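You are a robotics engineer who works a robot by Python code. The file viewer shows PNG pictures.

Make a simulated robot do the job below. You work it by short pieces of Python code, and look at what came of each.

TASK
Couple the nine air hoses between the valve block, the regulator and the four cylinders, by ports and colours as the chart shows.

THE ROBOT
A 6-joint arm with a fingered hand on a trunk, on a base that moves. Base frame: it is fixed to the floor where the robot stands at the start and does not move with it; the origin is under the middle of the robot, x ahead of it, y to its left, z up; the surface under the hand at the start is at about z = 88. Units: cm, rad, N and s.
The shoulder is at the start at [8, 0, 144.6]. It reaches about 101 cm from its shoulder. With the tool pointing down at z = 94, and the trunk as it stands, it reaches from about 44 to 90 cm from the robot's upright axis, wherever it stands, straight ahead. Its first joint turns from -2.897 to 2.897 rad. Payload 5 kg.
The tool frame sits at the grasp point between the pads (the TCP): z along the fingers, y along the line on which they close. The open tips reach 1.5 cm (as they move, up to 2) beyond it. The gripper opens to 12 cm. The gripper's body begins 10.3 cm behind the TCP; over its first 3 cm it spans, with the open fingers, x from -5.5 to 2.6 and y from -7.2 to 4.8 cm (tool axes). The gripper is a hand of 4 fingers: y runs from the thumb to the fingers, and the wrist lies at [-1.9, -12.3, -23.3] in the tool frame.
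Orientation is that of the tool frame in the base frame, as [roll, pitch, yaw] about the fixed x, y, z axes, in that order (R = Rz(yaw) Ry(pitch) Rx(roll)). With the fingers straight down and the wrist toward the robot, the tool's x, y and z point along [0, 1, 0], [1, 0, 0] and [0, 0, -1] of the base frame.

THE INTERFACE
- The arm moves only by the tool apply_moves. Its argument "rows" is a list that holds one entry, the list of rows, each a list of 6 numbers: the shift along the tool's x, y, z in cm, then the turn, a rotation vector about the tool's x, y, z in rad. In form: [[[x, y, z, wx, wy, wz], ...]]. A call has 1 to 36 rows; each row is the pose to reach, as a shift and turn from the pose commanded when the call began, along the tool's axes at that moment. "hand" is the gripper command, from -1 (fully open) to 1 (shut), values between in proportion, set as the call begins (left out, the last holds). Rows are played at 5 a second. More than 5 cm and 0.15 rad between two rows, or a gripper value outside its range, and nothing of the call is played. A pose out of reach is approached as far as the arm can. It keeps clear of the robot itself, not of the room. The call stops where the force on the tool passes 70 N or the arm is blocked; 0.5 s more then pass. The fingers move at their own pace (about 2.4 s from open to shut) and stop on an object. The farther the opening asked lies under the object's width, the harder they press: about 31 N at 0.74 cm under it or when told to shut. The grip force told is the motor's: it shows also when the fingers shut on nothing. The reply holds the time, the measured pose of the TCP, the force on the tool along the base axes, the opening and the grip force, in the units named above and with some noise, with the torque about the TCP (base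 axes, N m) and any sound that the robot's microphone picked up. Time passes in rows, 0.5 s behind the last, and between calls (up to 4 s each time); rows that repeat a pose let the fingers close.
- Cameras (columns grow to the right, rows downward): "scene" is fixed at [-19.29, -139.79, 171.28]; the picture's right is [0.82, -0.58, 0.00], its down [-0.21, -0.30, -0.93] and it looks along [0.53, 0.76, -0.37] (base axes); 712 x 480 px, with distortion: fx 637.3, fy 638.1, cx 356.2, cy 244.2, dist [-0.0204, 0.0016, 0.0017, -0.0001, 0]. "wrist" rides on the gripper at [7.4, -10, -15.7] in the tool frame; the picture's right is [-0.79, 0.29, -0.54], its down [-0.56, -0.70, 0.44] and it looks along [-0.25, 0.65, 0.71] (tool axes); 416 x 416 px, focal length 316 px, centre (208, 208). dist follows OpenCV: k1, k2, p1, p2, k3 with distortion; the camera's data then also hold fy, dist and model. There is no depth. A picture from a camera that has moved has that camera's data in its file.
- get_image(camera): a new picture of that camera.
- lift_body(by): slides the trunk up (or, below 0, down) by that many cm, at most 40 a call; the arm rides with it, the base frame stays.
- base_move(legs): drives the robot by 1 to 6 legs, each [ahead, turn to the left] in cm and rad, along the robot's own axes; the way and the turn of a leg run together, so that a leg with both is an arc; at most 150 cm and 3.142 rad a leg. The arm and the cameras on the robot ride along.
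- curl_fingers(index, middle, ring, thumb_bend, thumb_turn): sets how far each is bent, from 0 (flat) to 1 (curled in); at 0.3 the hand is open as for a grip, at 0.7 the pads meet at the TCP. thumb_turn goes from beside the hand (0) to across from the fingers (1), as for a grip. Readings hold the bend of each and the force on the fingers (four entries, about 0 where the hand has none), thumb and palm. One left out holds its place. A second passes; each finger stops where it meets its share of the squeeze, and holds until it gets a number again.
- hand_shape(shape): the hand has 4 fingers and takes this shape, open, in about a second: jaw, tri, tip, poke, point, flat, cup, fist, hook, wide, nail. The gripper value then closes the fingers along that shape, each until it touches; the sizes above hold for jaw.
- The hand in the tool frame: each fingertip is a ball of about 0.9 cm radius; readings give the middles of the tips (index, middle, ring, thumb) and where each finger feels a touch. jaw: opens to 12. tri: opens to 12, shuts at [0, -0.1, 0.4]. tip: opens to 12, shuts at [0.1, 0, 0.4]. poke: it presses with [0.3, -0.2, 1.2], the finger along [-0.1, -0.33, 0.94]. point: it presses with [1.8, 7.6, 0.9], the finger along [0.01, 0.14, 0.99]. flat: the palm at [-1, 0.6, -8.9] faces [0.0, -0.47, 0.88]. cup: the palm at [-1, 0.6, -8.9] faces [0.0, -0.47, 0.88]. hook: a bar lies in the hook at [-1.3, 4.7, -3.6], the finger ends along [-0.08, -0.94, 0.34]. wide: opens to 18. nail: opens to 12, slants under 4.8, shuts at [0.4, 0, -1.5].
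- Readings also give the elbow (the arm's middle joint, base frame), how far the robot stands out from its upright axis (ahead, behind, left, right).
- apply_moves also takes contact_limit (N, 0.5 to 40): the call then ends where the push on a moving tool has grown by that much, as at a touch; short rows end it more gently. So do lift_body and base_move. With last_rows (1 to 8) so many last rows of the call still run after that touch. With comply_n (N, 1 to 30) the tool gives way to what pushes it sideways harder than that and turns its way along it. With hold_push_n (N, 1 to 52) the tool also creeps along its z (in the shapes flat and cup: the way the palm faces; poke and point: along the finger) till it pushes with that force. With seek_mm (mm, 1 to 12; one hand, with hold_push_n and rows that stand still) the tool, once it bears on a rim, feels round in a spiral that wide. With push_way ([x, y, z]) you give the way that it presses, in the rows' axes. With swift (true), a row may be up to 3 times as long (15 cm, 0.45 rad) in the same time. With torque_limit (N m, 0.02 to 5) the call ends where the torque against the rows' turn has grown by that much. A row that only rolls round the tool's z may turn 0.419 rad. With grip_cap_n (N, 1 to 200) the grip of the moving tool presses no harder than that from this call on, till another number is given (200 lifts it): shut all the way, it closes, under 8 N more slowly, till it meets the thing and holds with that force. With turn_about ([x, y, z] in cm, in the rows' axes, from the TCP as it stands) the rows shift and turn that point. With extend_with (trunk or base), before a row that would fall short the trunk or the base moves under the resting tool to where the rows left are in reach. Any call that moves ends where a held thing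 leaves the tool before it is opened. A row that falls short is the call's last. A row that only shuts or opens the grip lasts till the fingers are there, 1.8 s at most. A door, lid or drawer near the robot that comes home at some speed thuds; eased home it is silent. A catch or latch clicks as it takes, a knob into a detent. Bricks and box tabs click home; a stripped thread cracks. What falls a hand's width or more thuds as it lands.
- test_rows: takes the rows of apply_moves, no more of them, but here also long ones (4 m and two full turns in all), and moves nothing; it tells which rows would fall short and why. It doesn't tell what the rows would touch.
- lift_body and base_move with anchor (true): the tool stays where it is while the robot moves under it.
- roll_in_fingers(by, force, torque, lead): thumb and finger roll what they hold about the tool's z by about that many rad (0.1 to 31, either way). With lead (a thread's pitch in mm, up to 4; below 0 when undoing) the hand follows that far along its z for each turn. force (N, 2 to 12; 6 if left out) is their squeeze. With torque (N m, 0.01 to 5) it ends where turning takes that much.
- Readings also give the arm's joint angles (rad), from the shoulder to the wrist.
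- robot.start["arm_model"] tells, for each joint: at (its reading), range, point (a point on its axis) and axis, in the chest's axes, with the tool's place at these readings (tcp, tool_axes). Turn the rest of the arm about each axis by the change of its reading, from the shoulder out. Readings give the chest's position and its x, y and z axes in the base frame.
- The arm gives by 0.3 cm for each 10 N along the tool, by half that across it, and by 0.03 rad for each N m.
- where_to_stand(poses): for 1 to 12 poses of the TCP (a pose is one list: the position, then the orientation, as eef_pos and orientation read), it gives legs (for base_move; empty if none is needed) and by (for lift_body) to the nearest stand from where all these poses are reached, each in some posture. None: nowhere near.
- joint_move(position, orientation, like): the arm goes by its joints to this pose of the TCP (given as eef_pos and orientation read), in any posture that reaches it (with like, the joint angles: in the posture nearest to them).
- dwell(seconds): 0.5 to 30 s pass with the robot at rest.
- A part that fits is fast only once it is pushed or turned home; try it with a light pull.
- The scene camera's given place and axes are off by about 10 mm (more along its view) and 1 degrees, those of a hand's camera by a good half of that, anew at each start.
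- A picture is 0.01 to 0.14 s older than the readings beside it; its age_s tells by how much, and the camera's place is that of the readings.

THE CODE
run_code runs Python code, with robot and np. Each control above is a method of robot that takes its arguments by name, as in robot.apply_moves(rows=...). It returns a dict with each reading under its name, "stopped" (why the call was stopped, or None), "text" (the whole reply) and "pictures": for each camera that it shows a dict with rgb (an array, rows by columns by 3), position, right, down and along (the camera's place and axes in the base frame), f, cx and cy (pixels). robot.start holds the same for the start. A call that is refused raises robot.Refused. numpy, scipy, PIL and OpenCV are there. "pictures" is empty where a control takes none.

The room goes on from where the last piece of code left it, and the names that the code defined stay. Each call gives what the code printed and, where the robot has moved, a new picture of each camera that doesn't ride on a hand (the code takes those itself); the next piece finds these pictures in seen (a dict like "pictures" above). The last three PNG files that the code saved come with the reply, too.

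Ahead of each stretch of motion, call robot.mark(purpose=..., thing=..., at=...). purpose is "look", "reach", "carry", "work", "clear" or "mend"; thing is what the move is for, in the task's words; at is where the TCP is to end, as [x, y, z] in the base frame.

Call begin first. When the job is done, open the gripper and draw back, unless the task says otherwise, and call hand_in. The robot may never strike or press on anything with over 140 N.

Request:
begin()

```text
The code runs in /workdir/runs/start0.
t: 0.0
eef_pos: [71.32, 1.43, 122.25]
orientation: [-3.14, 0.0, 1.572]
wrist_force: [0.3, 0.6, 0.2]
moment: [-0.02, -0.04, -0.03]
finger_gap: 11.97
finger_force: 0.0
shape: jaw
bend: [0.3, 0.3, 0.3, 0.3, 0.97]
finger forces: [0.0, 0.1, 0.0, 0.0, 0.0, 0.0]
fingertips: [[0.71, 6.81, 0.34], [-1.37, 6.93, 0.53], [-3.55, 6.91, 0.0], [-0.01, -6.83, 0.2]]
joint angles: [0.012, 0.766, 0.0, 1.859, 0.007, -1.979, -0.007]
elbow: [39.24, -0.53, 117.98]
trunk travel left (down, up): [-72.5, 11.5]
robot x, y, heading: [-0.16, 0.06, 0.004]
stands out: [80.7, 29.6, 33.8, 33.8]
chest position: [0.04, 0.0, 144.52]
chest axes: [[1.0, 0.0, -0.0001], [0.0, 1.0, 0.0], [0.0001, 0.0, 1.0]]
at 0 s; pictures: scene
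```

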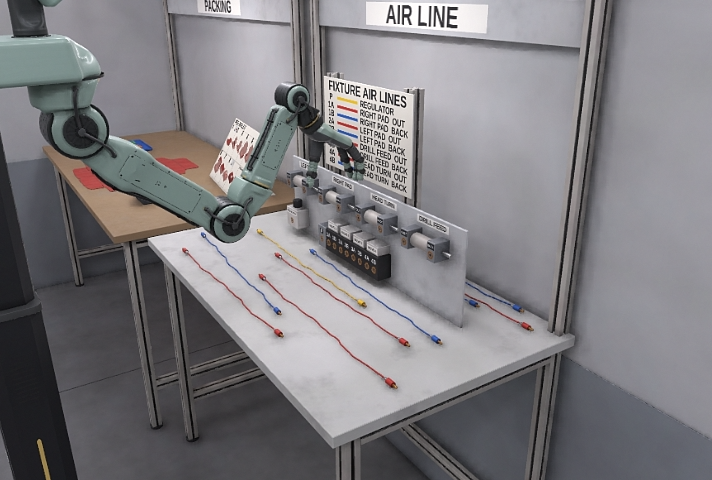

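```python
import numpy as np, cv2
from PIL import Image
print(robot.start.keys())
for k,v in robot.start.items():
    if k not in('pictures',): print(k, v)
s=robot.get_image(camera='scene')
print(s.keys())
w=robot.get_image(camera='wrist')
for r in (s,w):
    for n,p in r['pictures'].items():
        print(n,{k:v for k,v in p.items() if k!='rgb'})
Image.fromarray(s['pictures']['scene']['rgb']).resize((1424,960),Image.LANCZOS).save('s.png')
Image.fromarray(w['pictures']['wrist']['rgb']).resize((1040,1040),Image.LANCZOS).save('w.png')
```

```text
dict_keys(['stopped', 'text', 't', 'eef_pos', 'orientation', 'wrist_force', 'moment', 'finger_gap', 'finger_force', 'shape', 'bend', 'finger forces', 'fingertips', 'joint angles', 'elbow', 'trunk travel left (down, up)', 'robot x, y, heading', 'stands out', 'chest position', 'chest axes', 'pictures', 'arm_model'])
stopped None
text t: 0.0
eef_pos: [71.32, 1.43, 122.25]
orientation: [-3.14, 0.0, 1.572]
wrist_force: [0.3, 0.6, 0.2]
moment: [-0.02, -0.04, -0.03]
finger_gap: 11.97
finger_force: 0.0
shape: jaw
bend: [0.3, 0.3, 0.3, 0.3, 0.97]
finger forces: [0.0, 0.1, 0.0, 0.0, 0.0, 0.0]
fingertips: [[0.71, 6.81, 0.34], [-1.37, 6.93, 0.53], [-3.55, 6.91, 0.0], [-0.01, -6.83, 0.2]]
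joint angles: [0.012, 0.766, 0.0, 1.859, 0.007, -1.979, -0.007]
elbow: [39.24, -0.53, 117.98]
trunk travel left (down, up): [-72.5, 11.5]
robot x, y, heading: [-0.16, 0.06, 0.004]
stands out: [80.7, 29.6, 33.8, 33.8]
chest position: [0.04, 0.0, 144.52]
chest axes: [[1.0, 0.0, -0.0001], [0.0, 1.0, 0.0], [0.0001, 0.0, 1.0]]
t 0.0
eef_pos [71.32, 1.43, 122.25]
orientation [-3.14, 0.0, 1.572]
wrist_force [0.3, 0.6, 0.2]
moment [-0.02, -0.04, -0.03]
finger_gap 11.97
finger_force 0.0
shape jaw
bend [0.3, 0.3, 0.3, 0.3, 0.97]
finger forces [0.0, 0.1, 0.0, 0.0, 0.0, 0.0]
fingertips [[0.71, 6.81, 0.34], [-1.37, 6.93, 0.53], [-3.55, 6.91, 0.0], [-0.01, -6.83, 0.2]]
joint angles [0.012, 0.766, 0.0, 1.859, 0.007, -1.979, -0.007]
elbow [39.24, -0.53, 117.98]
trunk travel left (down, up) [-72.5, 11.5]
robot x, y, heading [-0.16, 0.06, 0.004]
stands out [80.7, 29.6, 33.8, 33.8]
chest position [0.04, 0.0, 144.52]
chest axes [[1.0, 0.0, -0.0001], [0.0, 1.0, 0.0], [0.0001, 0.0, 1.0]]
arm_model {'at': [0.01169, 0.76655, 0.0, 1.8579, 0.00768, -1.97868, -0.00646], 'range': [[-2.86234, 2.86234], [-1.15192, 2.16421], [0.0, 0.0], [0.03491, 2.56563], [-2.86234, 2.86234], [-2.00713, 2.00713], [-3.00197, 3.00197]], 'point': [[7.98, 0.0, 10.51], [7.98, 0.0, 0.01], [16.45, -0.1, -8.79], [39.01, -0.37, -26.63], [47.75, -0.47, -19.09], [59.18, -0.6, 1.0], [63.39, -0.6, -4.59]], 'axis': [[0.0001, 0.0, -1.0], [-0.0118, -0.9999, 0.0], [0.0, 0.0, 0.0], [-0.0118, -0.9999, 0.0], [0.4943, -0.0058, 0.8693], [-0.0051, -1.0, -0.0038], [0.6019, 0.0, -0.7986]], 'slides': [False, False, False, False, False, False, False], 'tcp': [71.47, 1.34, -22.3], 'tool_axes': [[0.0, 1.0, 0.0], [1.0, 0.0, 0.0001], [0.0001, 0.0, -1.0]]}
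dict_keys(['stopped', 'text', 'taken', 'pictures'])
scene {'position': array([ -19.29, -139.79,  171.28]), 'right': array([ 0.818 , -0.5753,  0.    ]), 'down': array([-0.2124, -0.302 , -0.9294]), 'along': array([ 0.5346,  0.7602, -0.3691]), 'f': 637.3, 'cx': 356.2, 'cy': 244.2, 'fy': 638.1, 'dist': array([-0.0204,  0.0016,  0.0017, -0.0001,  0.    ]), 'model': 'radial', 'age_s': 0.037}
wrist {'position': array([ 61.36,   8.63, 138.03]), 'right': array([ 0.2886, -0.7901,  0.5409]), 'down': array([-0.7011, -0.5591, -0.4426]), 'along': array([ 0.652 , -0.2515, -0.7153]), 'f': 315.8, 'cx': 208.0, 'cy': 208.0, 'age_s': 0.055}
at 0 s; pictures: s.png, w.png
```

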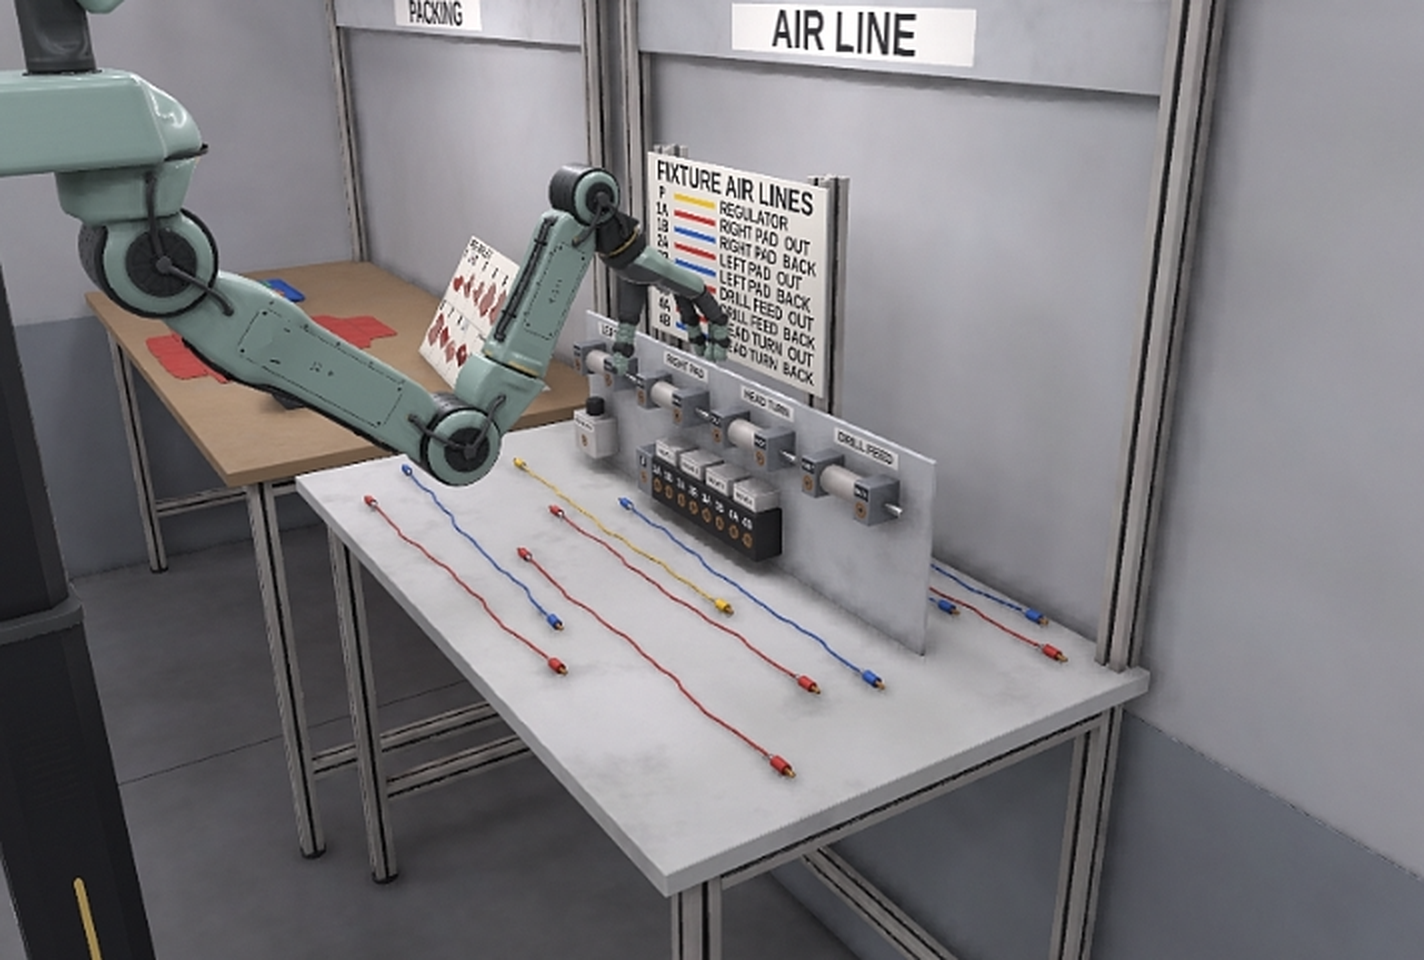

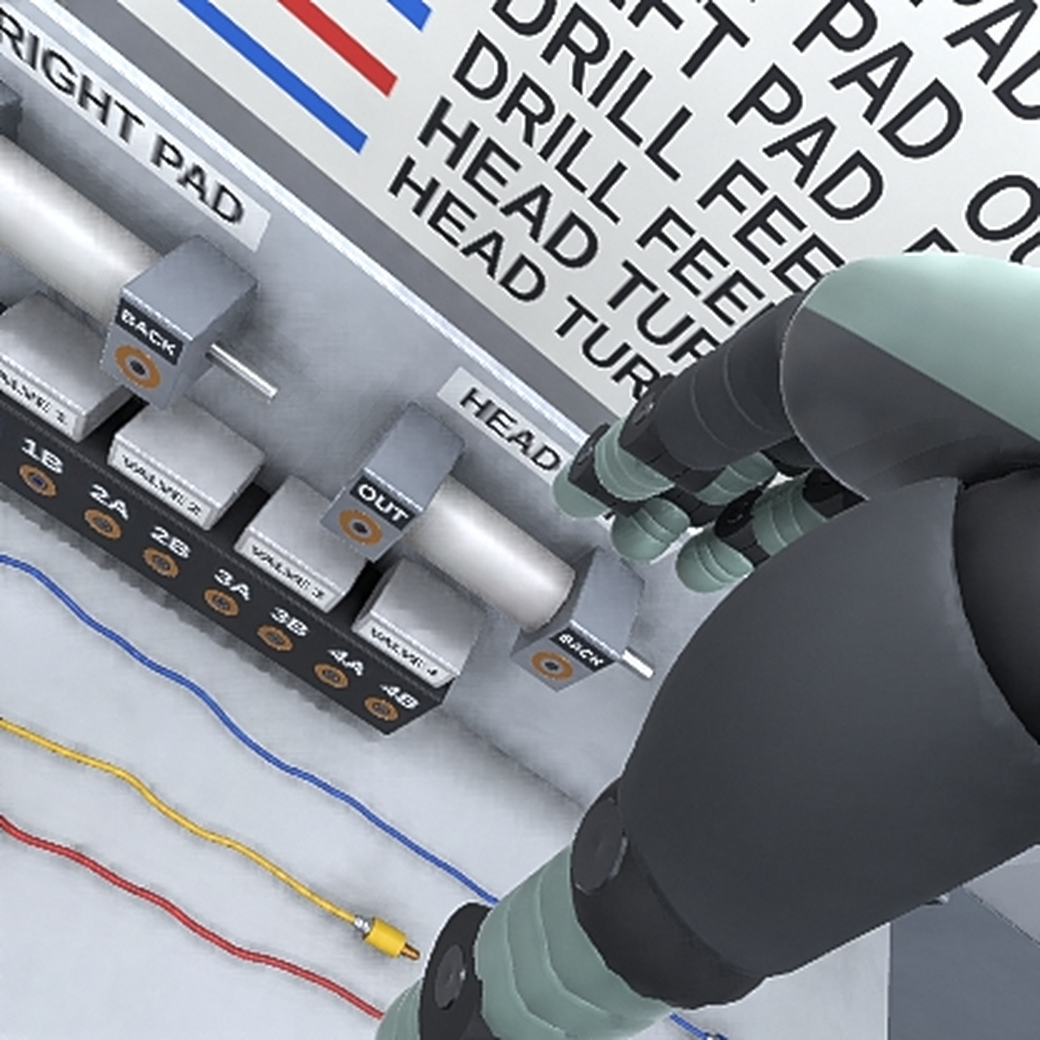

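```python
def avg(cam,n=8):
    ims=[];p=None
    for i in range(n):
        p=robot.get_image(camera=cam)['pictures'][cam]; ims.append(p['rgb'].astype(float))
    p=dict(p); p['rgb']=np.mean(ims,0); p['sd']=np.std(ims,0).mean(); return p
def crop(p,x0,y0,x1,y1,s,name,grid=0):
    im=np.clip(p['rgb'][y0:y1,x0:x1],0,255).astype(np.uint8)
    im=cv2.resize(im,None,fx=s,fy=s,interpolation=cv2.INTER_CUBIC)
    if grid:
        for x in range((x0//grid+1)*grid,x1,grid):
            X=int((x-x0+0.5)*s); cv2.line(im,(X,0),(X,8),(255,255,0),1); cv2.putText(im,str(x),(X-10,20),0,0.4,(255,255,0),1)
        for y in range((y0//grid+1)*grid,y1,grid):
            Y=int((y-y0+0.5)*s); cv2.line(im,(0,Y),(8,Y),(255,255,0),1); cv2.putText(im,str(y),(10,Y+4),0,0.4,(255,255,0),1)
    Image.fromarray(im).save(name)
S0=avg('scene',12); W0=avg('wrist',8); print(S0['sd'],W0['sd'])
crop(S0,270,65,480,300,5,'a.png',10)
crop(S0,280,150,480,300,7,'b.png',10)
crop(S0,160,210,560,410,4,'c.png',20)
```

```text
0.730396410181745 9.589894371383334
at 0 s; pictures: a.png, b.png, c.png
```

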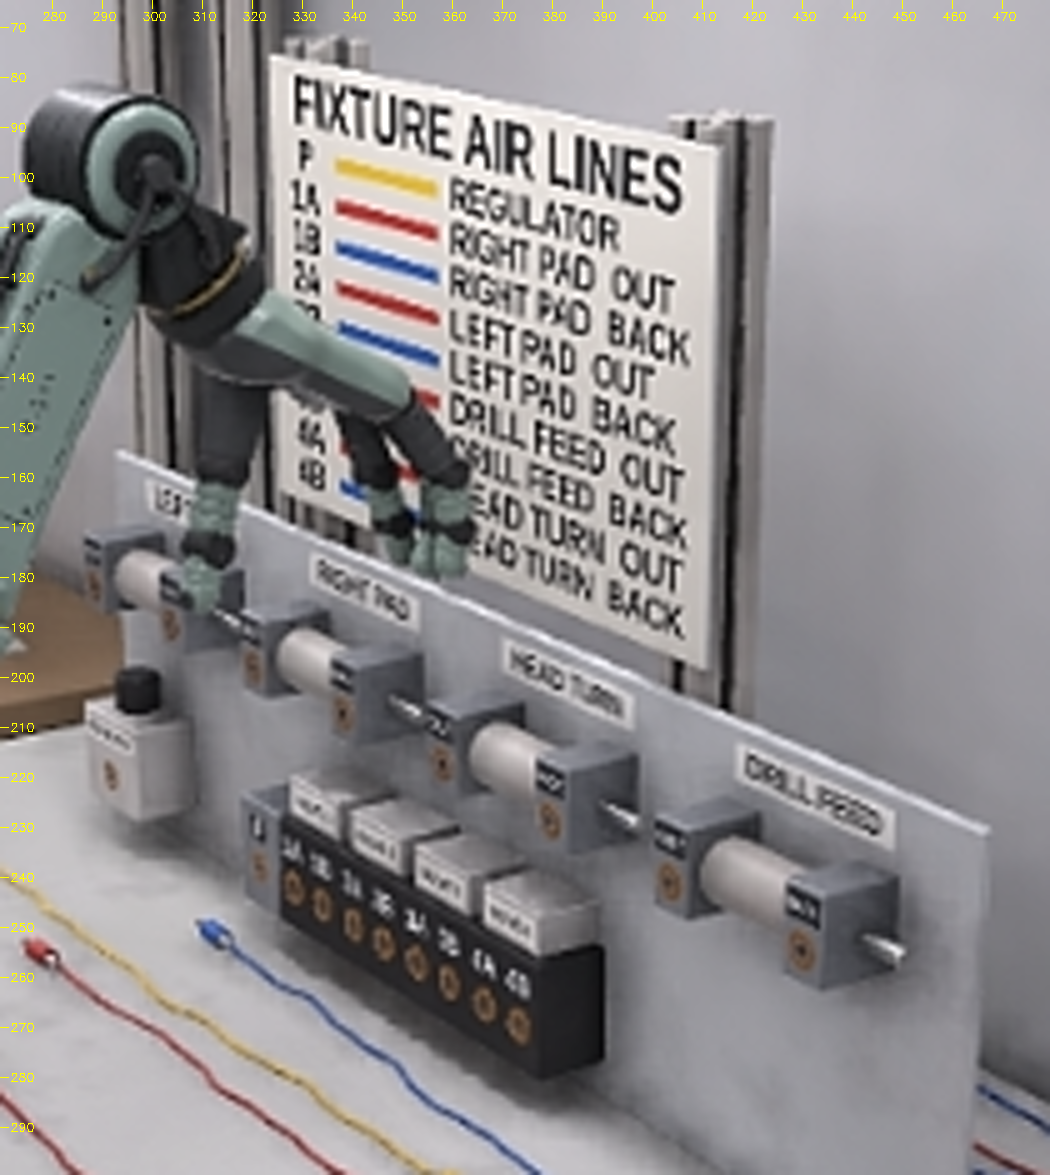

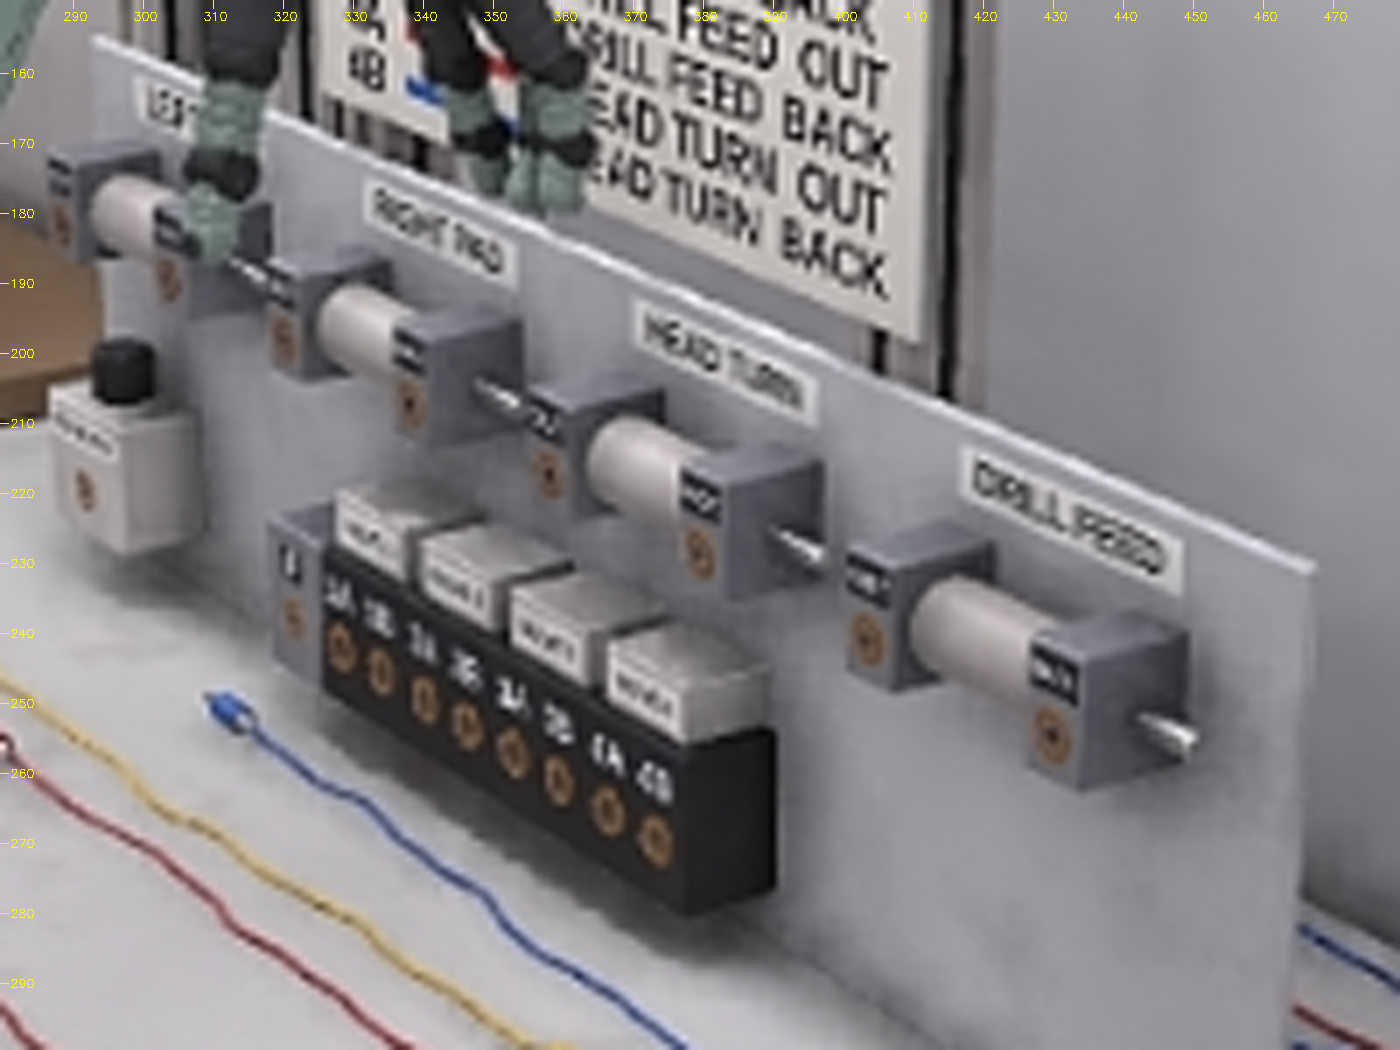

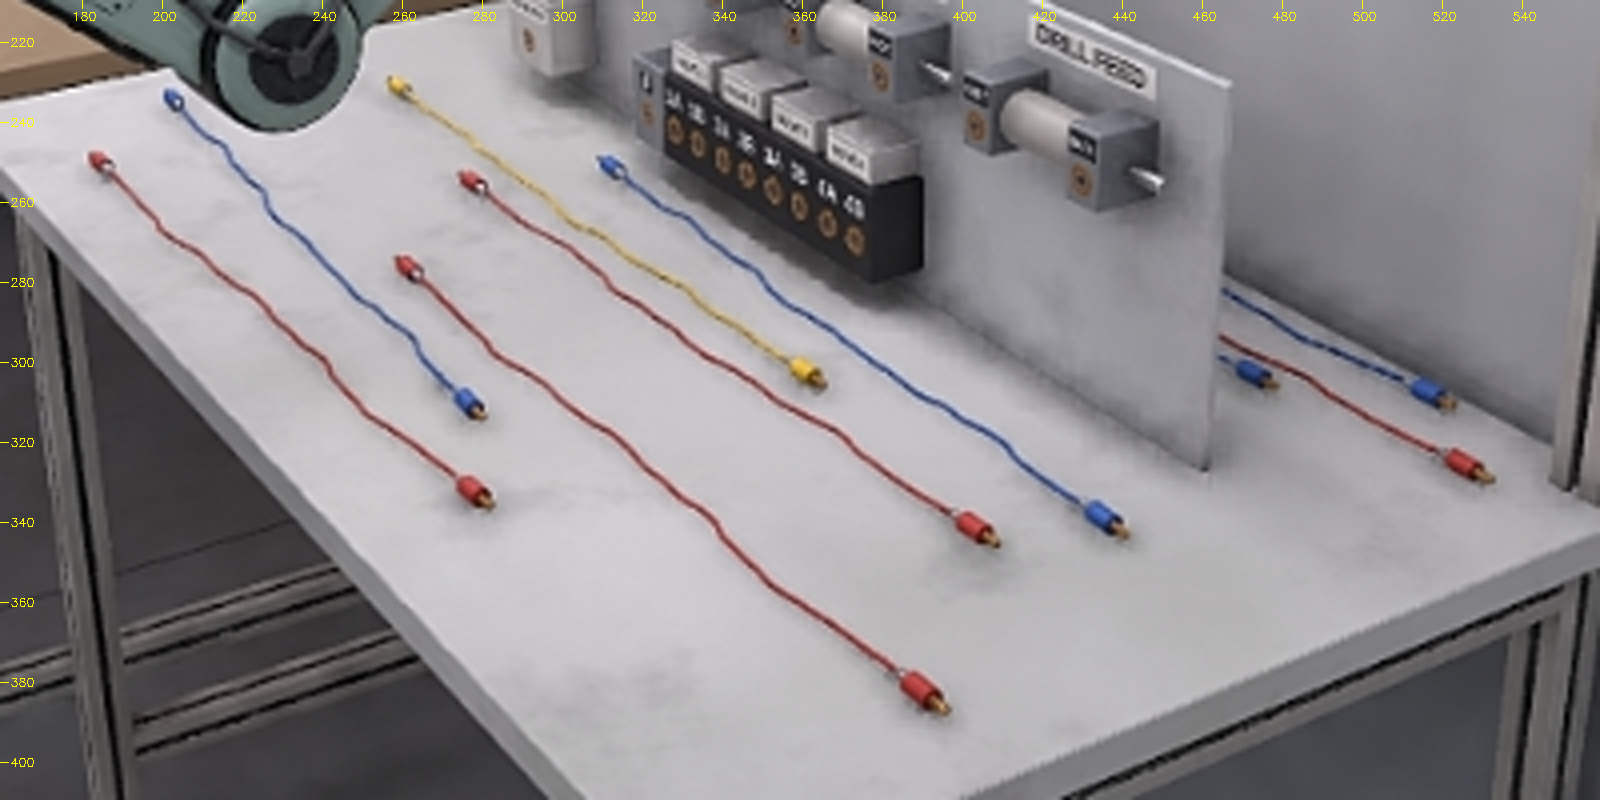

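```python
from scipy.spatial.transform import Rotation as Rot
np.set_printoptions(precision=2,suppress=True,linewidth=150)
def Rc(p): return np.array([p['right'],p['down'],p['along']]).T
def ray(p,u,v):
    if 'dist' in p and p['dist'] is not None:
        K=np.array([[p['f'],0,p['cx']],[0,p.get('fy',p['f']),p['cy']],[0,0,1.]])
        x,y=cv2.undistortPoints(np.array([[[u,v]]],float),K,np.array(p['dist']))[0,0]
    else: x,y=(u-p['cx'])/p['f'],(v-p['cy'])/p['f']
    d=Rc(p)@np.array([x,y,1.]); return np.array(p['position']),d/np.linalg.norm(d)
def proj(p,X):
    X=np.atleast_2d(X); q=(X-np.array(p['position']))@Rc(p)
    K=np.array([[p['f'],0,p['cx']],[0,p.get('fy',p['f']),p['cy']],[0,0,1.]])
    return cv2.projectPoints(q.astype(float),np.zeros(3),np.zeros(3),K,np.array(p.get('dist',np.zeros(5)),float))[0][:,0]
def onplane(p,u,v,ax,val):
    o,d=ray(p,u,v); return o+d*(val-o[ax])/d[ax]
def tri(*obs):
    A=np.zeros((3,3));b=np.zeros(3);rs=[]
    for p,u,v in obs:
        o,d=ray(p,u,v);M=np.eye(3)-np.outer(d,d);A+=M;b+=M@o;rs.append((o,M))
    X=np.linalg.solve(A,b);return X,[round(float(np.linalg.norm(M@(X-o))),2) for o,M in rs]
pl={'r1a':(184,249.5),'r1b':(277.5,332),'b1a':(202.5,234.5),'b1b':(276.5,310),'r2a':(261,276),'r2b':(390,381.5),'r3a':(277.5,254.5),'r3b':(403,341),'ya':(259,231),'yb':(360.5,302.5),'b2a':(312,251),'b2b':(435,338.5),'b3b':(472.5,302.5),'r4b':(525.5,325.5),'b4b':(516.5,307)}
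for k,(u,v) in pl.items(): print(k,onplane(S0,u,v,2,88.9))
for k,(u,v) in {'panel bot':(461,326.5),'corner near':(333.5,438),'corner farleft':(148,239),'corner right':(574,337)}.items(): print(k,onplane(S0,u,v,2,88))
print('RP back',tri((S0,338,207),(W0,138/2.5,368/2.5)))
print('HT out',tri((S0,358,217.3),(W0,359/2.5,527/2.5)))
print('HT back',tri((S0,379.5,228.5),(W0,551/2.5,665/2.5)))
print('1B',tri((S0,334,245.5),(W0,37/2.5,481/2.5)))
print('4B',tri((S0,373,269.5),(W0,381/2.5,709/2.5)))
print('yb',tri((S0,360.5,302.5),(W0,386/2.5,938/2.5)))
ims=[robot.get_image(camera='wrist')['pictures']['wrist'] for i in range(4)]
for p in ims: print(p['position'],p['along'],p['rgb'].mean())
Image.fromarray(np.vstack([np.hstack([ims[0]['rgb'],ims[1]['rgb']]),np.hstack([ims[2]['rgb'],W0['rgb'].astype(np.uint8)])])).save('a.png')
```

```text
r1a [48.84 59.95 88.9 ]
r1b [47.74 -8.88 88.9 ]
b1a [59.72 70.01 88.9 ]
b1b [53.43  2.15 88.9 ]
r2a [60.39 25.04 88.9 ]
r2b [ 57.77 -43.56  88.9 ]
r3a [72.97 37.46 88.9 ]
r3b [ 71.55 -31.23  88.9 ]
ya [78.24 61.38 88.9 ]
yb [75.2  -7.56 88.9 ]
b2a [84.09 33.42 88.9 ]
b2b [ 79.03 -34.96  88.9 ]
b3b [101.3  -25.92  88.9 ]
r4b [103.24 -43.7   88.9 ]
b4b [109.44 -35.05  88.9 ]
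panel bot [ 90.02 -33.07  88.  ]
corner near [ 37.07 -51.72  88.  ]
corner farleft [42.61 79.41 88.  ]
corner right [110.15 -54.07  88.  ]
RP back (array([ 82.96,  16.22, 109.22]), [0.59, 0.59])
HT out (array([ 82.61,   5.07, 109.04]), [0.63, 0.63])
HT back (array([ 82.11,  -6.16, 108.99]), [0.62, 0.62])
1B (array([83.14, 19.2 , 95.54]), [0.62, 0.62])
4B (array([82.16, -3.12, 95.42]), [0.63, 0.63])
yb (array([ 72.45, -10.48,  90.66]), [0.58, 0.58])
[ 61.36   8.63 138.03] [ 0.65 -0.25 -0.72] 141.30543099728797
[ 61.36   8.63 138.03] [ 0.65 -0.25 -0.72] 140.88348858173077
[ 61.36   8.63 138.03] [ 0.65 -0.25 -0.72] 152.98523214065582
[ 61.36   8.63 138.03] [ 0.65 -0.25 -0.72] 138.0007589065582
at 0 s; pictures: a.png
```

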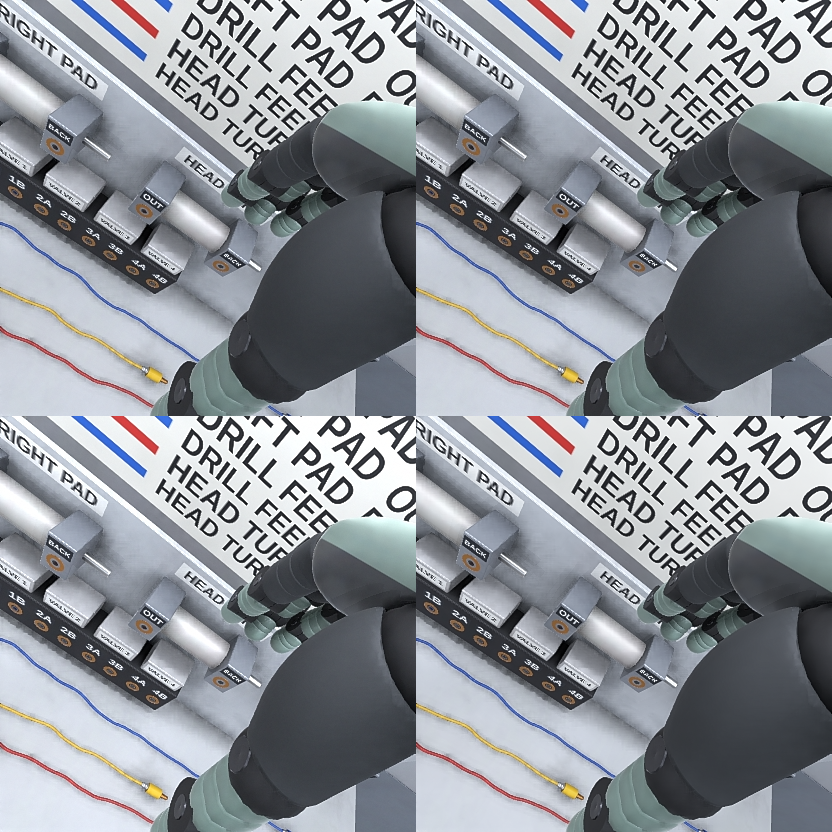

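```python
import time
from scipy.optimize import least_squares
AM=robot.start['arm_model']; Q0=np.array(AM['at']); PT=np.array(AM['point']); AX=np.array(AM['axis']); RG=np.array(AM['range'])
T0R=np.array(AM['tool_axes']).T; T0p=np.array(AM['tcp']); JI=[0,1,3,4,5,6]
def rv(v): return Rot.from_rotvec(v).as_matrix()
def fk(q):
    R=np.eye(3);t=np.zeros(3);pts=[];axs=[]
    for i in JI:
        a=AX[i]/np.linalg.norm(AX[i]); pts.append(R@PT[i]+t); axs.append(R@a)
        Ri=rv(a*(q[i]-Q0[i])); t=R@(PT[i]-Ri@PT[i])+t; R=R@Ri
    return R@T0p+t,R@T0R,np.array(pts),np.array(axs)
def ik(p,R,ch,q0,it=60):
    cp,cR=ch; pl=cR.T@(p-cp); Rl=cR.T@R; q=np.array(q0,float)
    for k in range(it):
        x,Rx,pts,axs=fk(q); e=np.r_[(pl-x)/30,Rot.from_matrix(Rl@Rx.T).as_rotvec()]
        if np.linalg.norm(e)<1e-4:break
        J=np.vstack([np.cross(axs,x-pts).T/30,axs.T]); dq=J.T@np.linalg.solve(J@J.T+1e-3*np.eye(6),e)
        dq*=min(1,0.4/np.abs(dq).max()); q[JI]+=dq; q=np.clip(q,RG[:,0],RG[:,1])
    return q,np.linalg.norm(e),(cR@pts.T).T+cp
def chest(x,y,h,z): return np.array([x,y,z]),rv([0,0,h])
def Rof(r): return Rot.from_euler('xyz',r['orientation']).as_matrix()
def grip_R(az,th,roll=0,el=0):
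    # plug axis n at azimuth az; n = x cos th + z sin th in the tool; roll about n (positive: hand leans to its right)
    th=np.radians(th)
    R=np.array([[np.cos(th),0,np.sin(th)],[0,-1,0],[np.sin(th),0,-np.cos(th)]]).T
    return rv([0,0,np.radians(az)])@rv([0,-np.radians(el),0])@rv([np.radians(roll),0,0])@R
print(grip_R(90,0))
for uv in [(38,300),(0,300),(75,478),(28,170),(100,70)]:
    print(uv,onplane(S0,*uv,1,-8),onplane(S0,*uv,1,0))
for nm,uv in {'pan top R':(467,231),'pan top L':(293,155),'pan bot R':(461,326.5)}.items(): print(nm,onplane(S0,*uv,0,88.5))
for nm,uv in {'LPo':(288.3,181.8),'LPb':(303.5,189.5),'RPo':(320,198),'RPb':(338,207),'HTo':(358,217.3),'HTb':(379.5,228.5),'DFo':(403.5,241),'DFb':(430,254.5),'REG':(291.7,219.7),'P':(321.5,238),'1A':(328.3,242.3),'4B':(373,269.5)}.items():
    o,d=ray(S0,*uv); n=np.array([1,-0.04,0]); t=(n@(np.array([82.6,5,0])-o))/(n@d); print(nm,o+t*d)
print('chart',tri((S0,357,144.5),(W0,0,0)) if 0 else '', tri((S0,363,174),(W0,400/2.5,175/2.5)))
```

```text
[[ 0.  1.  0.]
 [ 1. -0.  0.]
 [ 0.  0. -1.]]
(38, 300) [ -5.67  -8.   113.23] [ -4.84   0.   109.7 ]
(0, 300) [-12.3   -8.   115.14] [-11.87   0.   111.74]
(75, 478) [-5.64 -8.   67.67] [-4.81  0.   61.39]
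(28, 170) [ -2.93  -8.   139.96] [ -1.93   0.   138.06]
(100, 70) [ 12.84  -8.   157.37] [ 14.79   0.   156.52]
pan top R [ 88.5  -34.37 115.94]
pan top L [ 88.5   51.99 117.96]
pan bot R [ 88.5  -34.55  89.16]
LPo [ 84.34  48.61 109.72]
LPb [ 83.9   37.54 109.73]
RPo [ 83.46  26.48 109.7 ]
RPb [ 83.02  15.39 109.76]
HTo [ 82.57   4.13 109.72]
HTb [ 82.12  -6.89 109.65]
DFo [ 81.68 -18.06 109.58]
DFb [ 81.23 -29.19 109.6 ]
REG [84.29 47.13 96.21]
P [83.44 26.06 96.12]
1A [83.27 21.68 96.05]
4B [82.24 -3.9  96.03]
chart  (array([ 89.84,  12.09, 119.58]), [0.3, 0.3])
at 0 s; pictures: none, as the robot has not moved
```

```python
for uv in [(0,224),(40,252),(100,298),(195,359)]: print('blue',onplane(W0,*uv,2,88.3))
for uv in [(0,288),(80,332),(154,375)]: print('yel',onplane(W0,*uv,2,88.6))
PORT0={'LPo':[84.3,49.5,109.2],'LPb':[83.9,38.4,109.2],'RPo':[83.4,27.3,109.2],'RPb':[83,16.2,109.2],'HTo':[82.6,5,109.1],'HTb':[82.1,-6.1,109],'DFo':[81.7,-17.3,109],'DFb':[81.2,-28.4,109],'REG':[84.3,48,95.6],'P':[83.4,26.9,95.5],'2B':[82.8,11.7,95.5],'4B':[82.2,-3.1,95.4]}
seeds=[Q0,[0,0.8,0,1.0,0,-1,0],[0,0.8,0,1,1,-1.2,1.5],[0,0.8,0,1,-1,-1.2,-1.5],[0,0.8,0,1,1,-1.2,-1.5],[0,0.8,0,1,-1,-1.2,1.5]]
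def margin(q): return min(min(q[i]-RG[i,0],RG[i,1]-q[i]) for i in JI)
def best(p,R,ch):
    b=None
    for s in seeds:
        q,e,pts=ik(np.array(p,float),R,ch,s)
        if e<2e-3 and q[5]<0 and (b is None or margin(q)>b[0]): b=(margin(q),q,pts)
        if b is not None and b[0]>0.05: break
    return b
poses={}
for k,v in PORT0.items():
    poses[k]=(np.array(v)-[1.3,0,0],grip_R(-2,40,20 if v[2]<100 else 0))
for k in ['LPo','RPb','DFb']: poses[k+'_B']=(np.array(PORT0[k])-[1.3,0,0],grip_R(-2,30,0)@np.eye(3) if 0 else rv([0,0,np.pi])@grip_R(-2,-30,0))
for k,v in {'ya':(76,58),'r3a':(70,34),'r2a':(58,22),'b1a':(57,67),'r1a':(46,57)}.items(): poses[k]=(np.array([*v,89.]),grip_R(88,40))
for k,v in {'r1b':(46,-11),'b1b':(51,0),'r2b':(56,-45),'yb':(58,27)}.items(): poses[k+'_rev']=(np.array([*v,89.]),grip_R(-92,40))
for k,v in {'b2b':(77,-38),'r3b':(69,-34)}.items(): poses[k+'_B']=(np.array([*v,89.]),grip_R(88,-30))
for st in [(0,0,0,144.5),(12,12,0.7,144.5),(12,12,0.7,152),(20,15,0.6,148),(20,15,0.6,155),(15,22,0.9,150)]:
    ch=chest(*st); out=[]
    for k,(p,R) in poses.items():
        b=best(p,R,ch); out.append(f"{k}:{'--' if b is None else round(b[0],2)}")
    print(st,' '.join(out))
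```

```text
blue [80.74 19.57 88.3 ]
blue [80.08 12.88 88.3 ]
blue [78.49  1.82 88.3 ]
blue [ 77.33 -16.85  88.3 ]
yel [73.23 13.94 88.6 ]
yel [72.94  1.9  88.6 ]
yel [ 72.36 -10.92  88.6 ]
(0, 0, 0, 144.5) LPo:-- LPb:-- RPo:0.42 RPb:0.38 HTo:0.43 HTb:0.5 DFo:0.6 DFb:0.72 REG:-- P:0.42 2B:0.65 4B:0.71 LPo_B:-- RPb_B:0.53 DFb_B:0.3 ya:-- r3a:1.22 r2a:0.82 b1a:0.57 r1a:1.15 r1b_rev:-- b1b_rev:-- r2b_rev:-- yb_rev:-- b2b_B:0.74 r3b_B:1.08
(12, 12, 0.7, 144.5) LPo:0.21 LPb:0.2 RPo:0.25 RPb:0.33 HTo:0.44 HTb:0.55 DFo:0.67 DFb:0.8 REG:0.43 P:0.5 2B:0.6 4B:0.71 LPo_B:0.55 RPb_B:0.22 DFb_B:-- ya:1.25 r3a:0.86 r2a:0.62 b1a:0.96 r1a:0.59 r1b_rev:-- b1b_rev:-- r2b_rev:-- yb_rev:-- b2b_B:0.6 r3b_B:1.11
(12, 12, 0.7, 152) LPo:0.33 LPb:0.31 RPo:0.37 RPb:0.47 HTo:0.6 HTb:0.72 DFo:0.85 DFb:0.98 REG:0.29 P:0.68 2B:0.79 4B:0.91 LPo_B:0.71 RPb_B:0.36 DFb_B:-- ya:0.97 r3a:1.09 r2a:0.85 b1a:1.2 r1a:0.82 r1b_rev:0.02 b1b_rev:-- r2b_rev:-- yb_rev:0.02 b2b_B:-- r3b_B:0.9
(20, 15, 0.6, 148) LPo:0.09 LPb:0.13 RPo:0.21 RPb:0.33 HTo:0.48 HTb:0.53 DFo:0.66 DFb:0.82 REG:0.4 P:0.51 2B:0.66 4B:0.76 LPo_B:0.49 RPb_B:0.15 DFb_B:-- ya:1.08 r3a:0.75 r2a:0.6 b1a:0.88 r1a:0.59 r1b_rev:0.02 b1b_rev:-- r2b_rev:-- yb_rev:-- b2b_B:0.78 r3b_B:1.12
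(20, 15, 0.6, 155) LPo:0.2 LPb:0.23 RPo:0.33 RPb:0.48 HTo:0.61 HTb:0.66 DFo:0.79 DFb:1.01 REG:0.29 P:0.67 2B:0.85 4B:0.95 LPo_B:0.65 RPb_B:0.28 DFb_B:-- ya:1.2 r3a:0.98 r2a:0.75 b1a:1.11 r1a:0.8 r1b_rev:0.07 b1b_rev:-- r2b_rev:-- yb_rev:-- b2b_B:-- r3b_B:0.97
(15, 22, 0.9, 150) LPo:0.25 LPb:0.31 RPo:0.41 RPb:0.54 HTo:0.67 HTb:0.79 DFo:0.92 DFb:1.08 REG:0.55 P:0.7 2B:0.82 4B:0.92 LPo_B:0.51 RPb_B:0.22 DFb_B:-- ya:1.22 r3a:0.92 r2a:0.57 b1a:0.87 r1a:0.59 r1b_rev:0.18 b1b_rev:-- r2b_rev:-- yb_rev:-- b2b_B:-- r3b_B:--
at 0 s; pictures: none, as the robot has not moved
```

```python
robot.mark(purpose="reach",thing="yellow hose",at=[75,58,89])
r=robot.hand_shape(shape='tip'); print(r['text']); LAST=r
S1=avg('scene',6); W1=avg('wrist',4)
crop(S1,270,70,400,210,7,'a.png',10); crop(W1,0,0,416,416,2.2,'b.png',50)
```

```text
t: 0.9
eef_pos: [71.3, 1.43, 122.26]
orientation: [-3.14, 0.0, 1.572]
wrist_force: [0.4, -0.1, 0.6]
moment: [0.01, 0.0, 0.0]
finger_gap: 11.59
finger_force: 0.0
shape: tip
bend: [0.32, 0.9, 0.94, 0.3, 0.97]
finger forces: [0.0, 0.0, 0.0, 0.0, 0.0, 0.1]
fingertips: [[0.0, 6.34, 0.46], [-1.18, -0.42, -4.99], [-3.23, -0.89, -6.31], [-0.01, -7.0, 0.22]]
joint angles: [0.012, 0.766, 0.0, 1.859, 0.007, -1.979, -0.007]
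elbow: [39.24, -0.53, 117.98]
trunk travel left (down, up): [-72.5, 11.5]
robot x, y, heading: [-0.16, 0.06, 0.004]
stands out: [79.0, 29.6, 33.8, 33.8]
chest position: [0.02, 0.0, 144.52]
chest axes: [[1.0, 0.0, 0.0], [0.0, 1.0, 0.0], [0.0, 0.0, 1.0]]
at 1 s; pictures: scene, a.png, b.png
```

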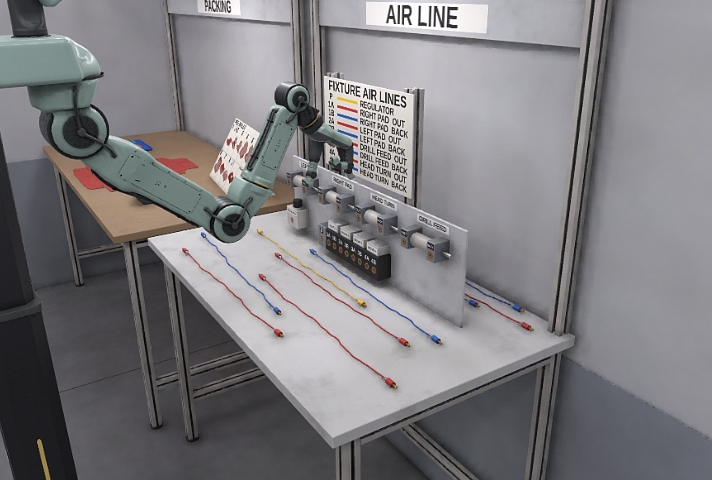

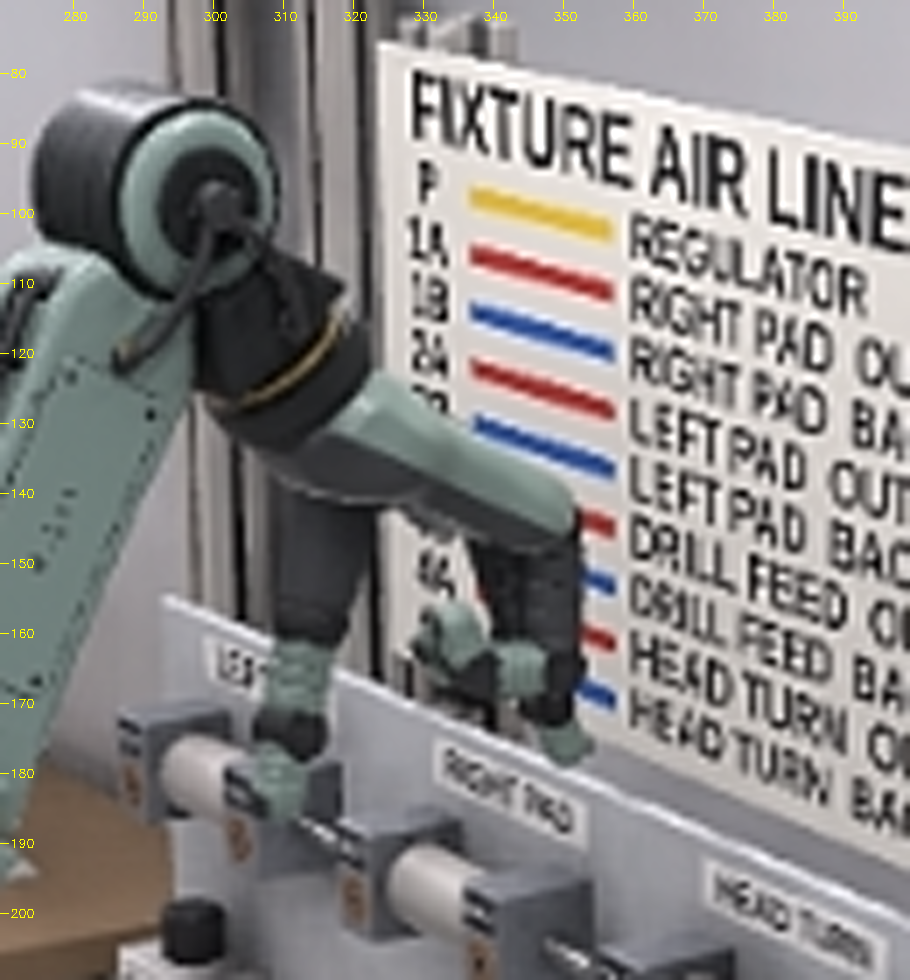

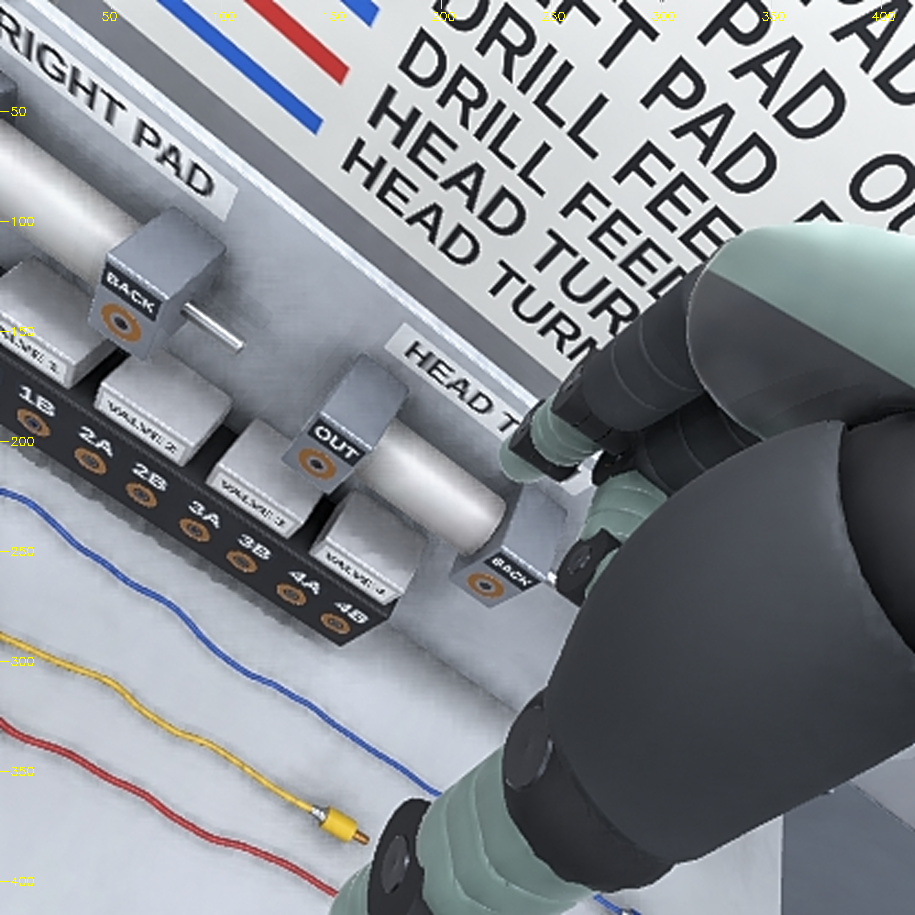

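```python
VIEWS=[]
def snap(r,n=3,tag=''):
    p=avg('wrist',n); p['eef']=np.array(r['eef_pos']); p['R']=Rof(r); p['tag']=tag; p['tips']=np.array(r['fingertips']); p['q']=np.array(r['joint angles']); VIEWS.append(p); return p
W1['eef']=np.array(LAST['eef_pos']);W1['R']=Rof(LAST);W1['tag']='start';W1['tips']=np.array(LAST['fingertips']);W1['q']=np.array(LAST['joint angles']);VIEWS.append(W1)
robot.mark(purpose="reach",thing="yellow hose",at=[60,70,122])
r=robot.base_move(legs=[[0,0.45],[22,0.42]]); print(r['text']); LAST=r
W=snap(r,4,'base1'); S2=avg('scene',6)
crop(W,0,0,416,416,2.2,'b.png',50); crop(S2,270,65,480,300,4,'a.png',10)
print(W['R'].T@(W['position']-W['eef']), W['R'].T@Rc(W)); print(W1['R'].T@(W1['position']-W1['eef']), W1['R'].T@Rc(W1))
```

```text
t: 4.8
eef_pos: [62.85, 68.59, 122.23]
orientation: [-3.142, 0.0, 2.437]
wrist_force: [-0.3, 0.2, -0.2]
moment: [-0.01, -0.03, 0.04]
finger_gap: 11.59
finger_force: 0.0
shape: tip
bend: [0.32, 0.93, 0.95, 0.3, 0.97]
finger forces: [0.0, 0.1, 0.0, 0.0, 0.1, 0.1]
fingertips: [[0.0, 6.34, 0.46], [-1.16, -0.38, -5.57], [-3.36, -0.87, -6.43], [-0.01, -7.0, 0.22]]
joint angles: [0.012, 0.766, 0.0, 1.859, 0.007, -1.979, -0.007]
elbow: [42.99, 42.89, 118.0]
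trunk travel left (down, up): [-72.5, 11.5]
robot x, y, heading: [17.18, 13.42, 0.867]
stands out: [79.0, 29.6, 33.8, 33.8]
chest position: [17.48, 13.34, 144.6]
chest axes: [[0.6487, 0.761, 0.0004], [-0.761, 0.6487, 0.0003], [-0.0001, -0.0005, 1.0]]
[  7.42  -9.99 -15.74] [[-0.79 -0.56 -0.25]
 [ 0.29 -0.7   0.65]
 [-0.54  0.44  0.71]]
[  7.22  -9.97 -15.75] [[-0.79 -0.56 -0.25]
 [ 0.29 -0.7   0.65]
 [-0.54  0.44  0.71]]
at 5 s; pictures: scene, b.png, a.png
```

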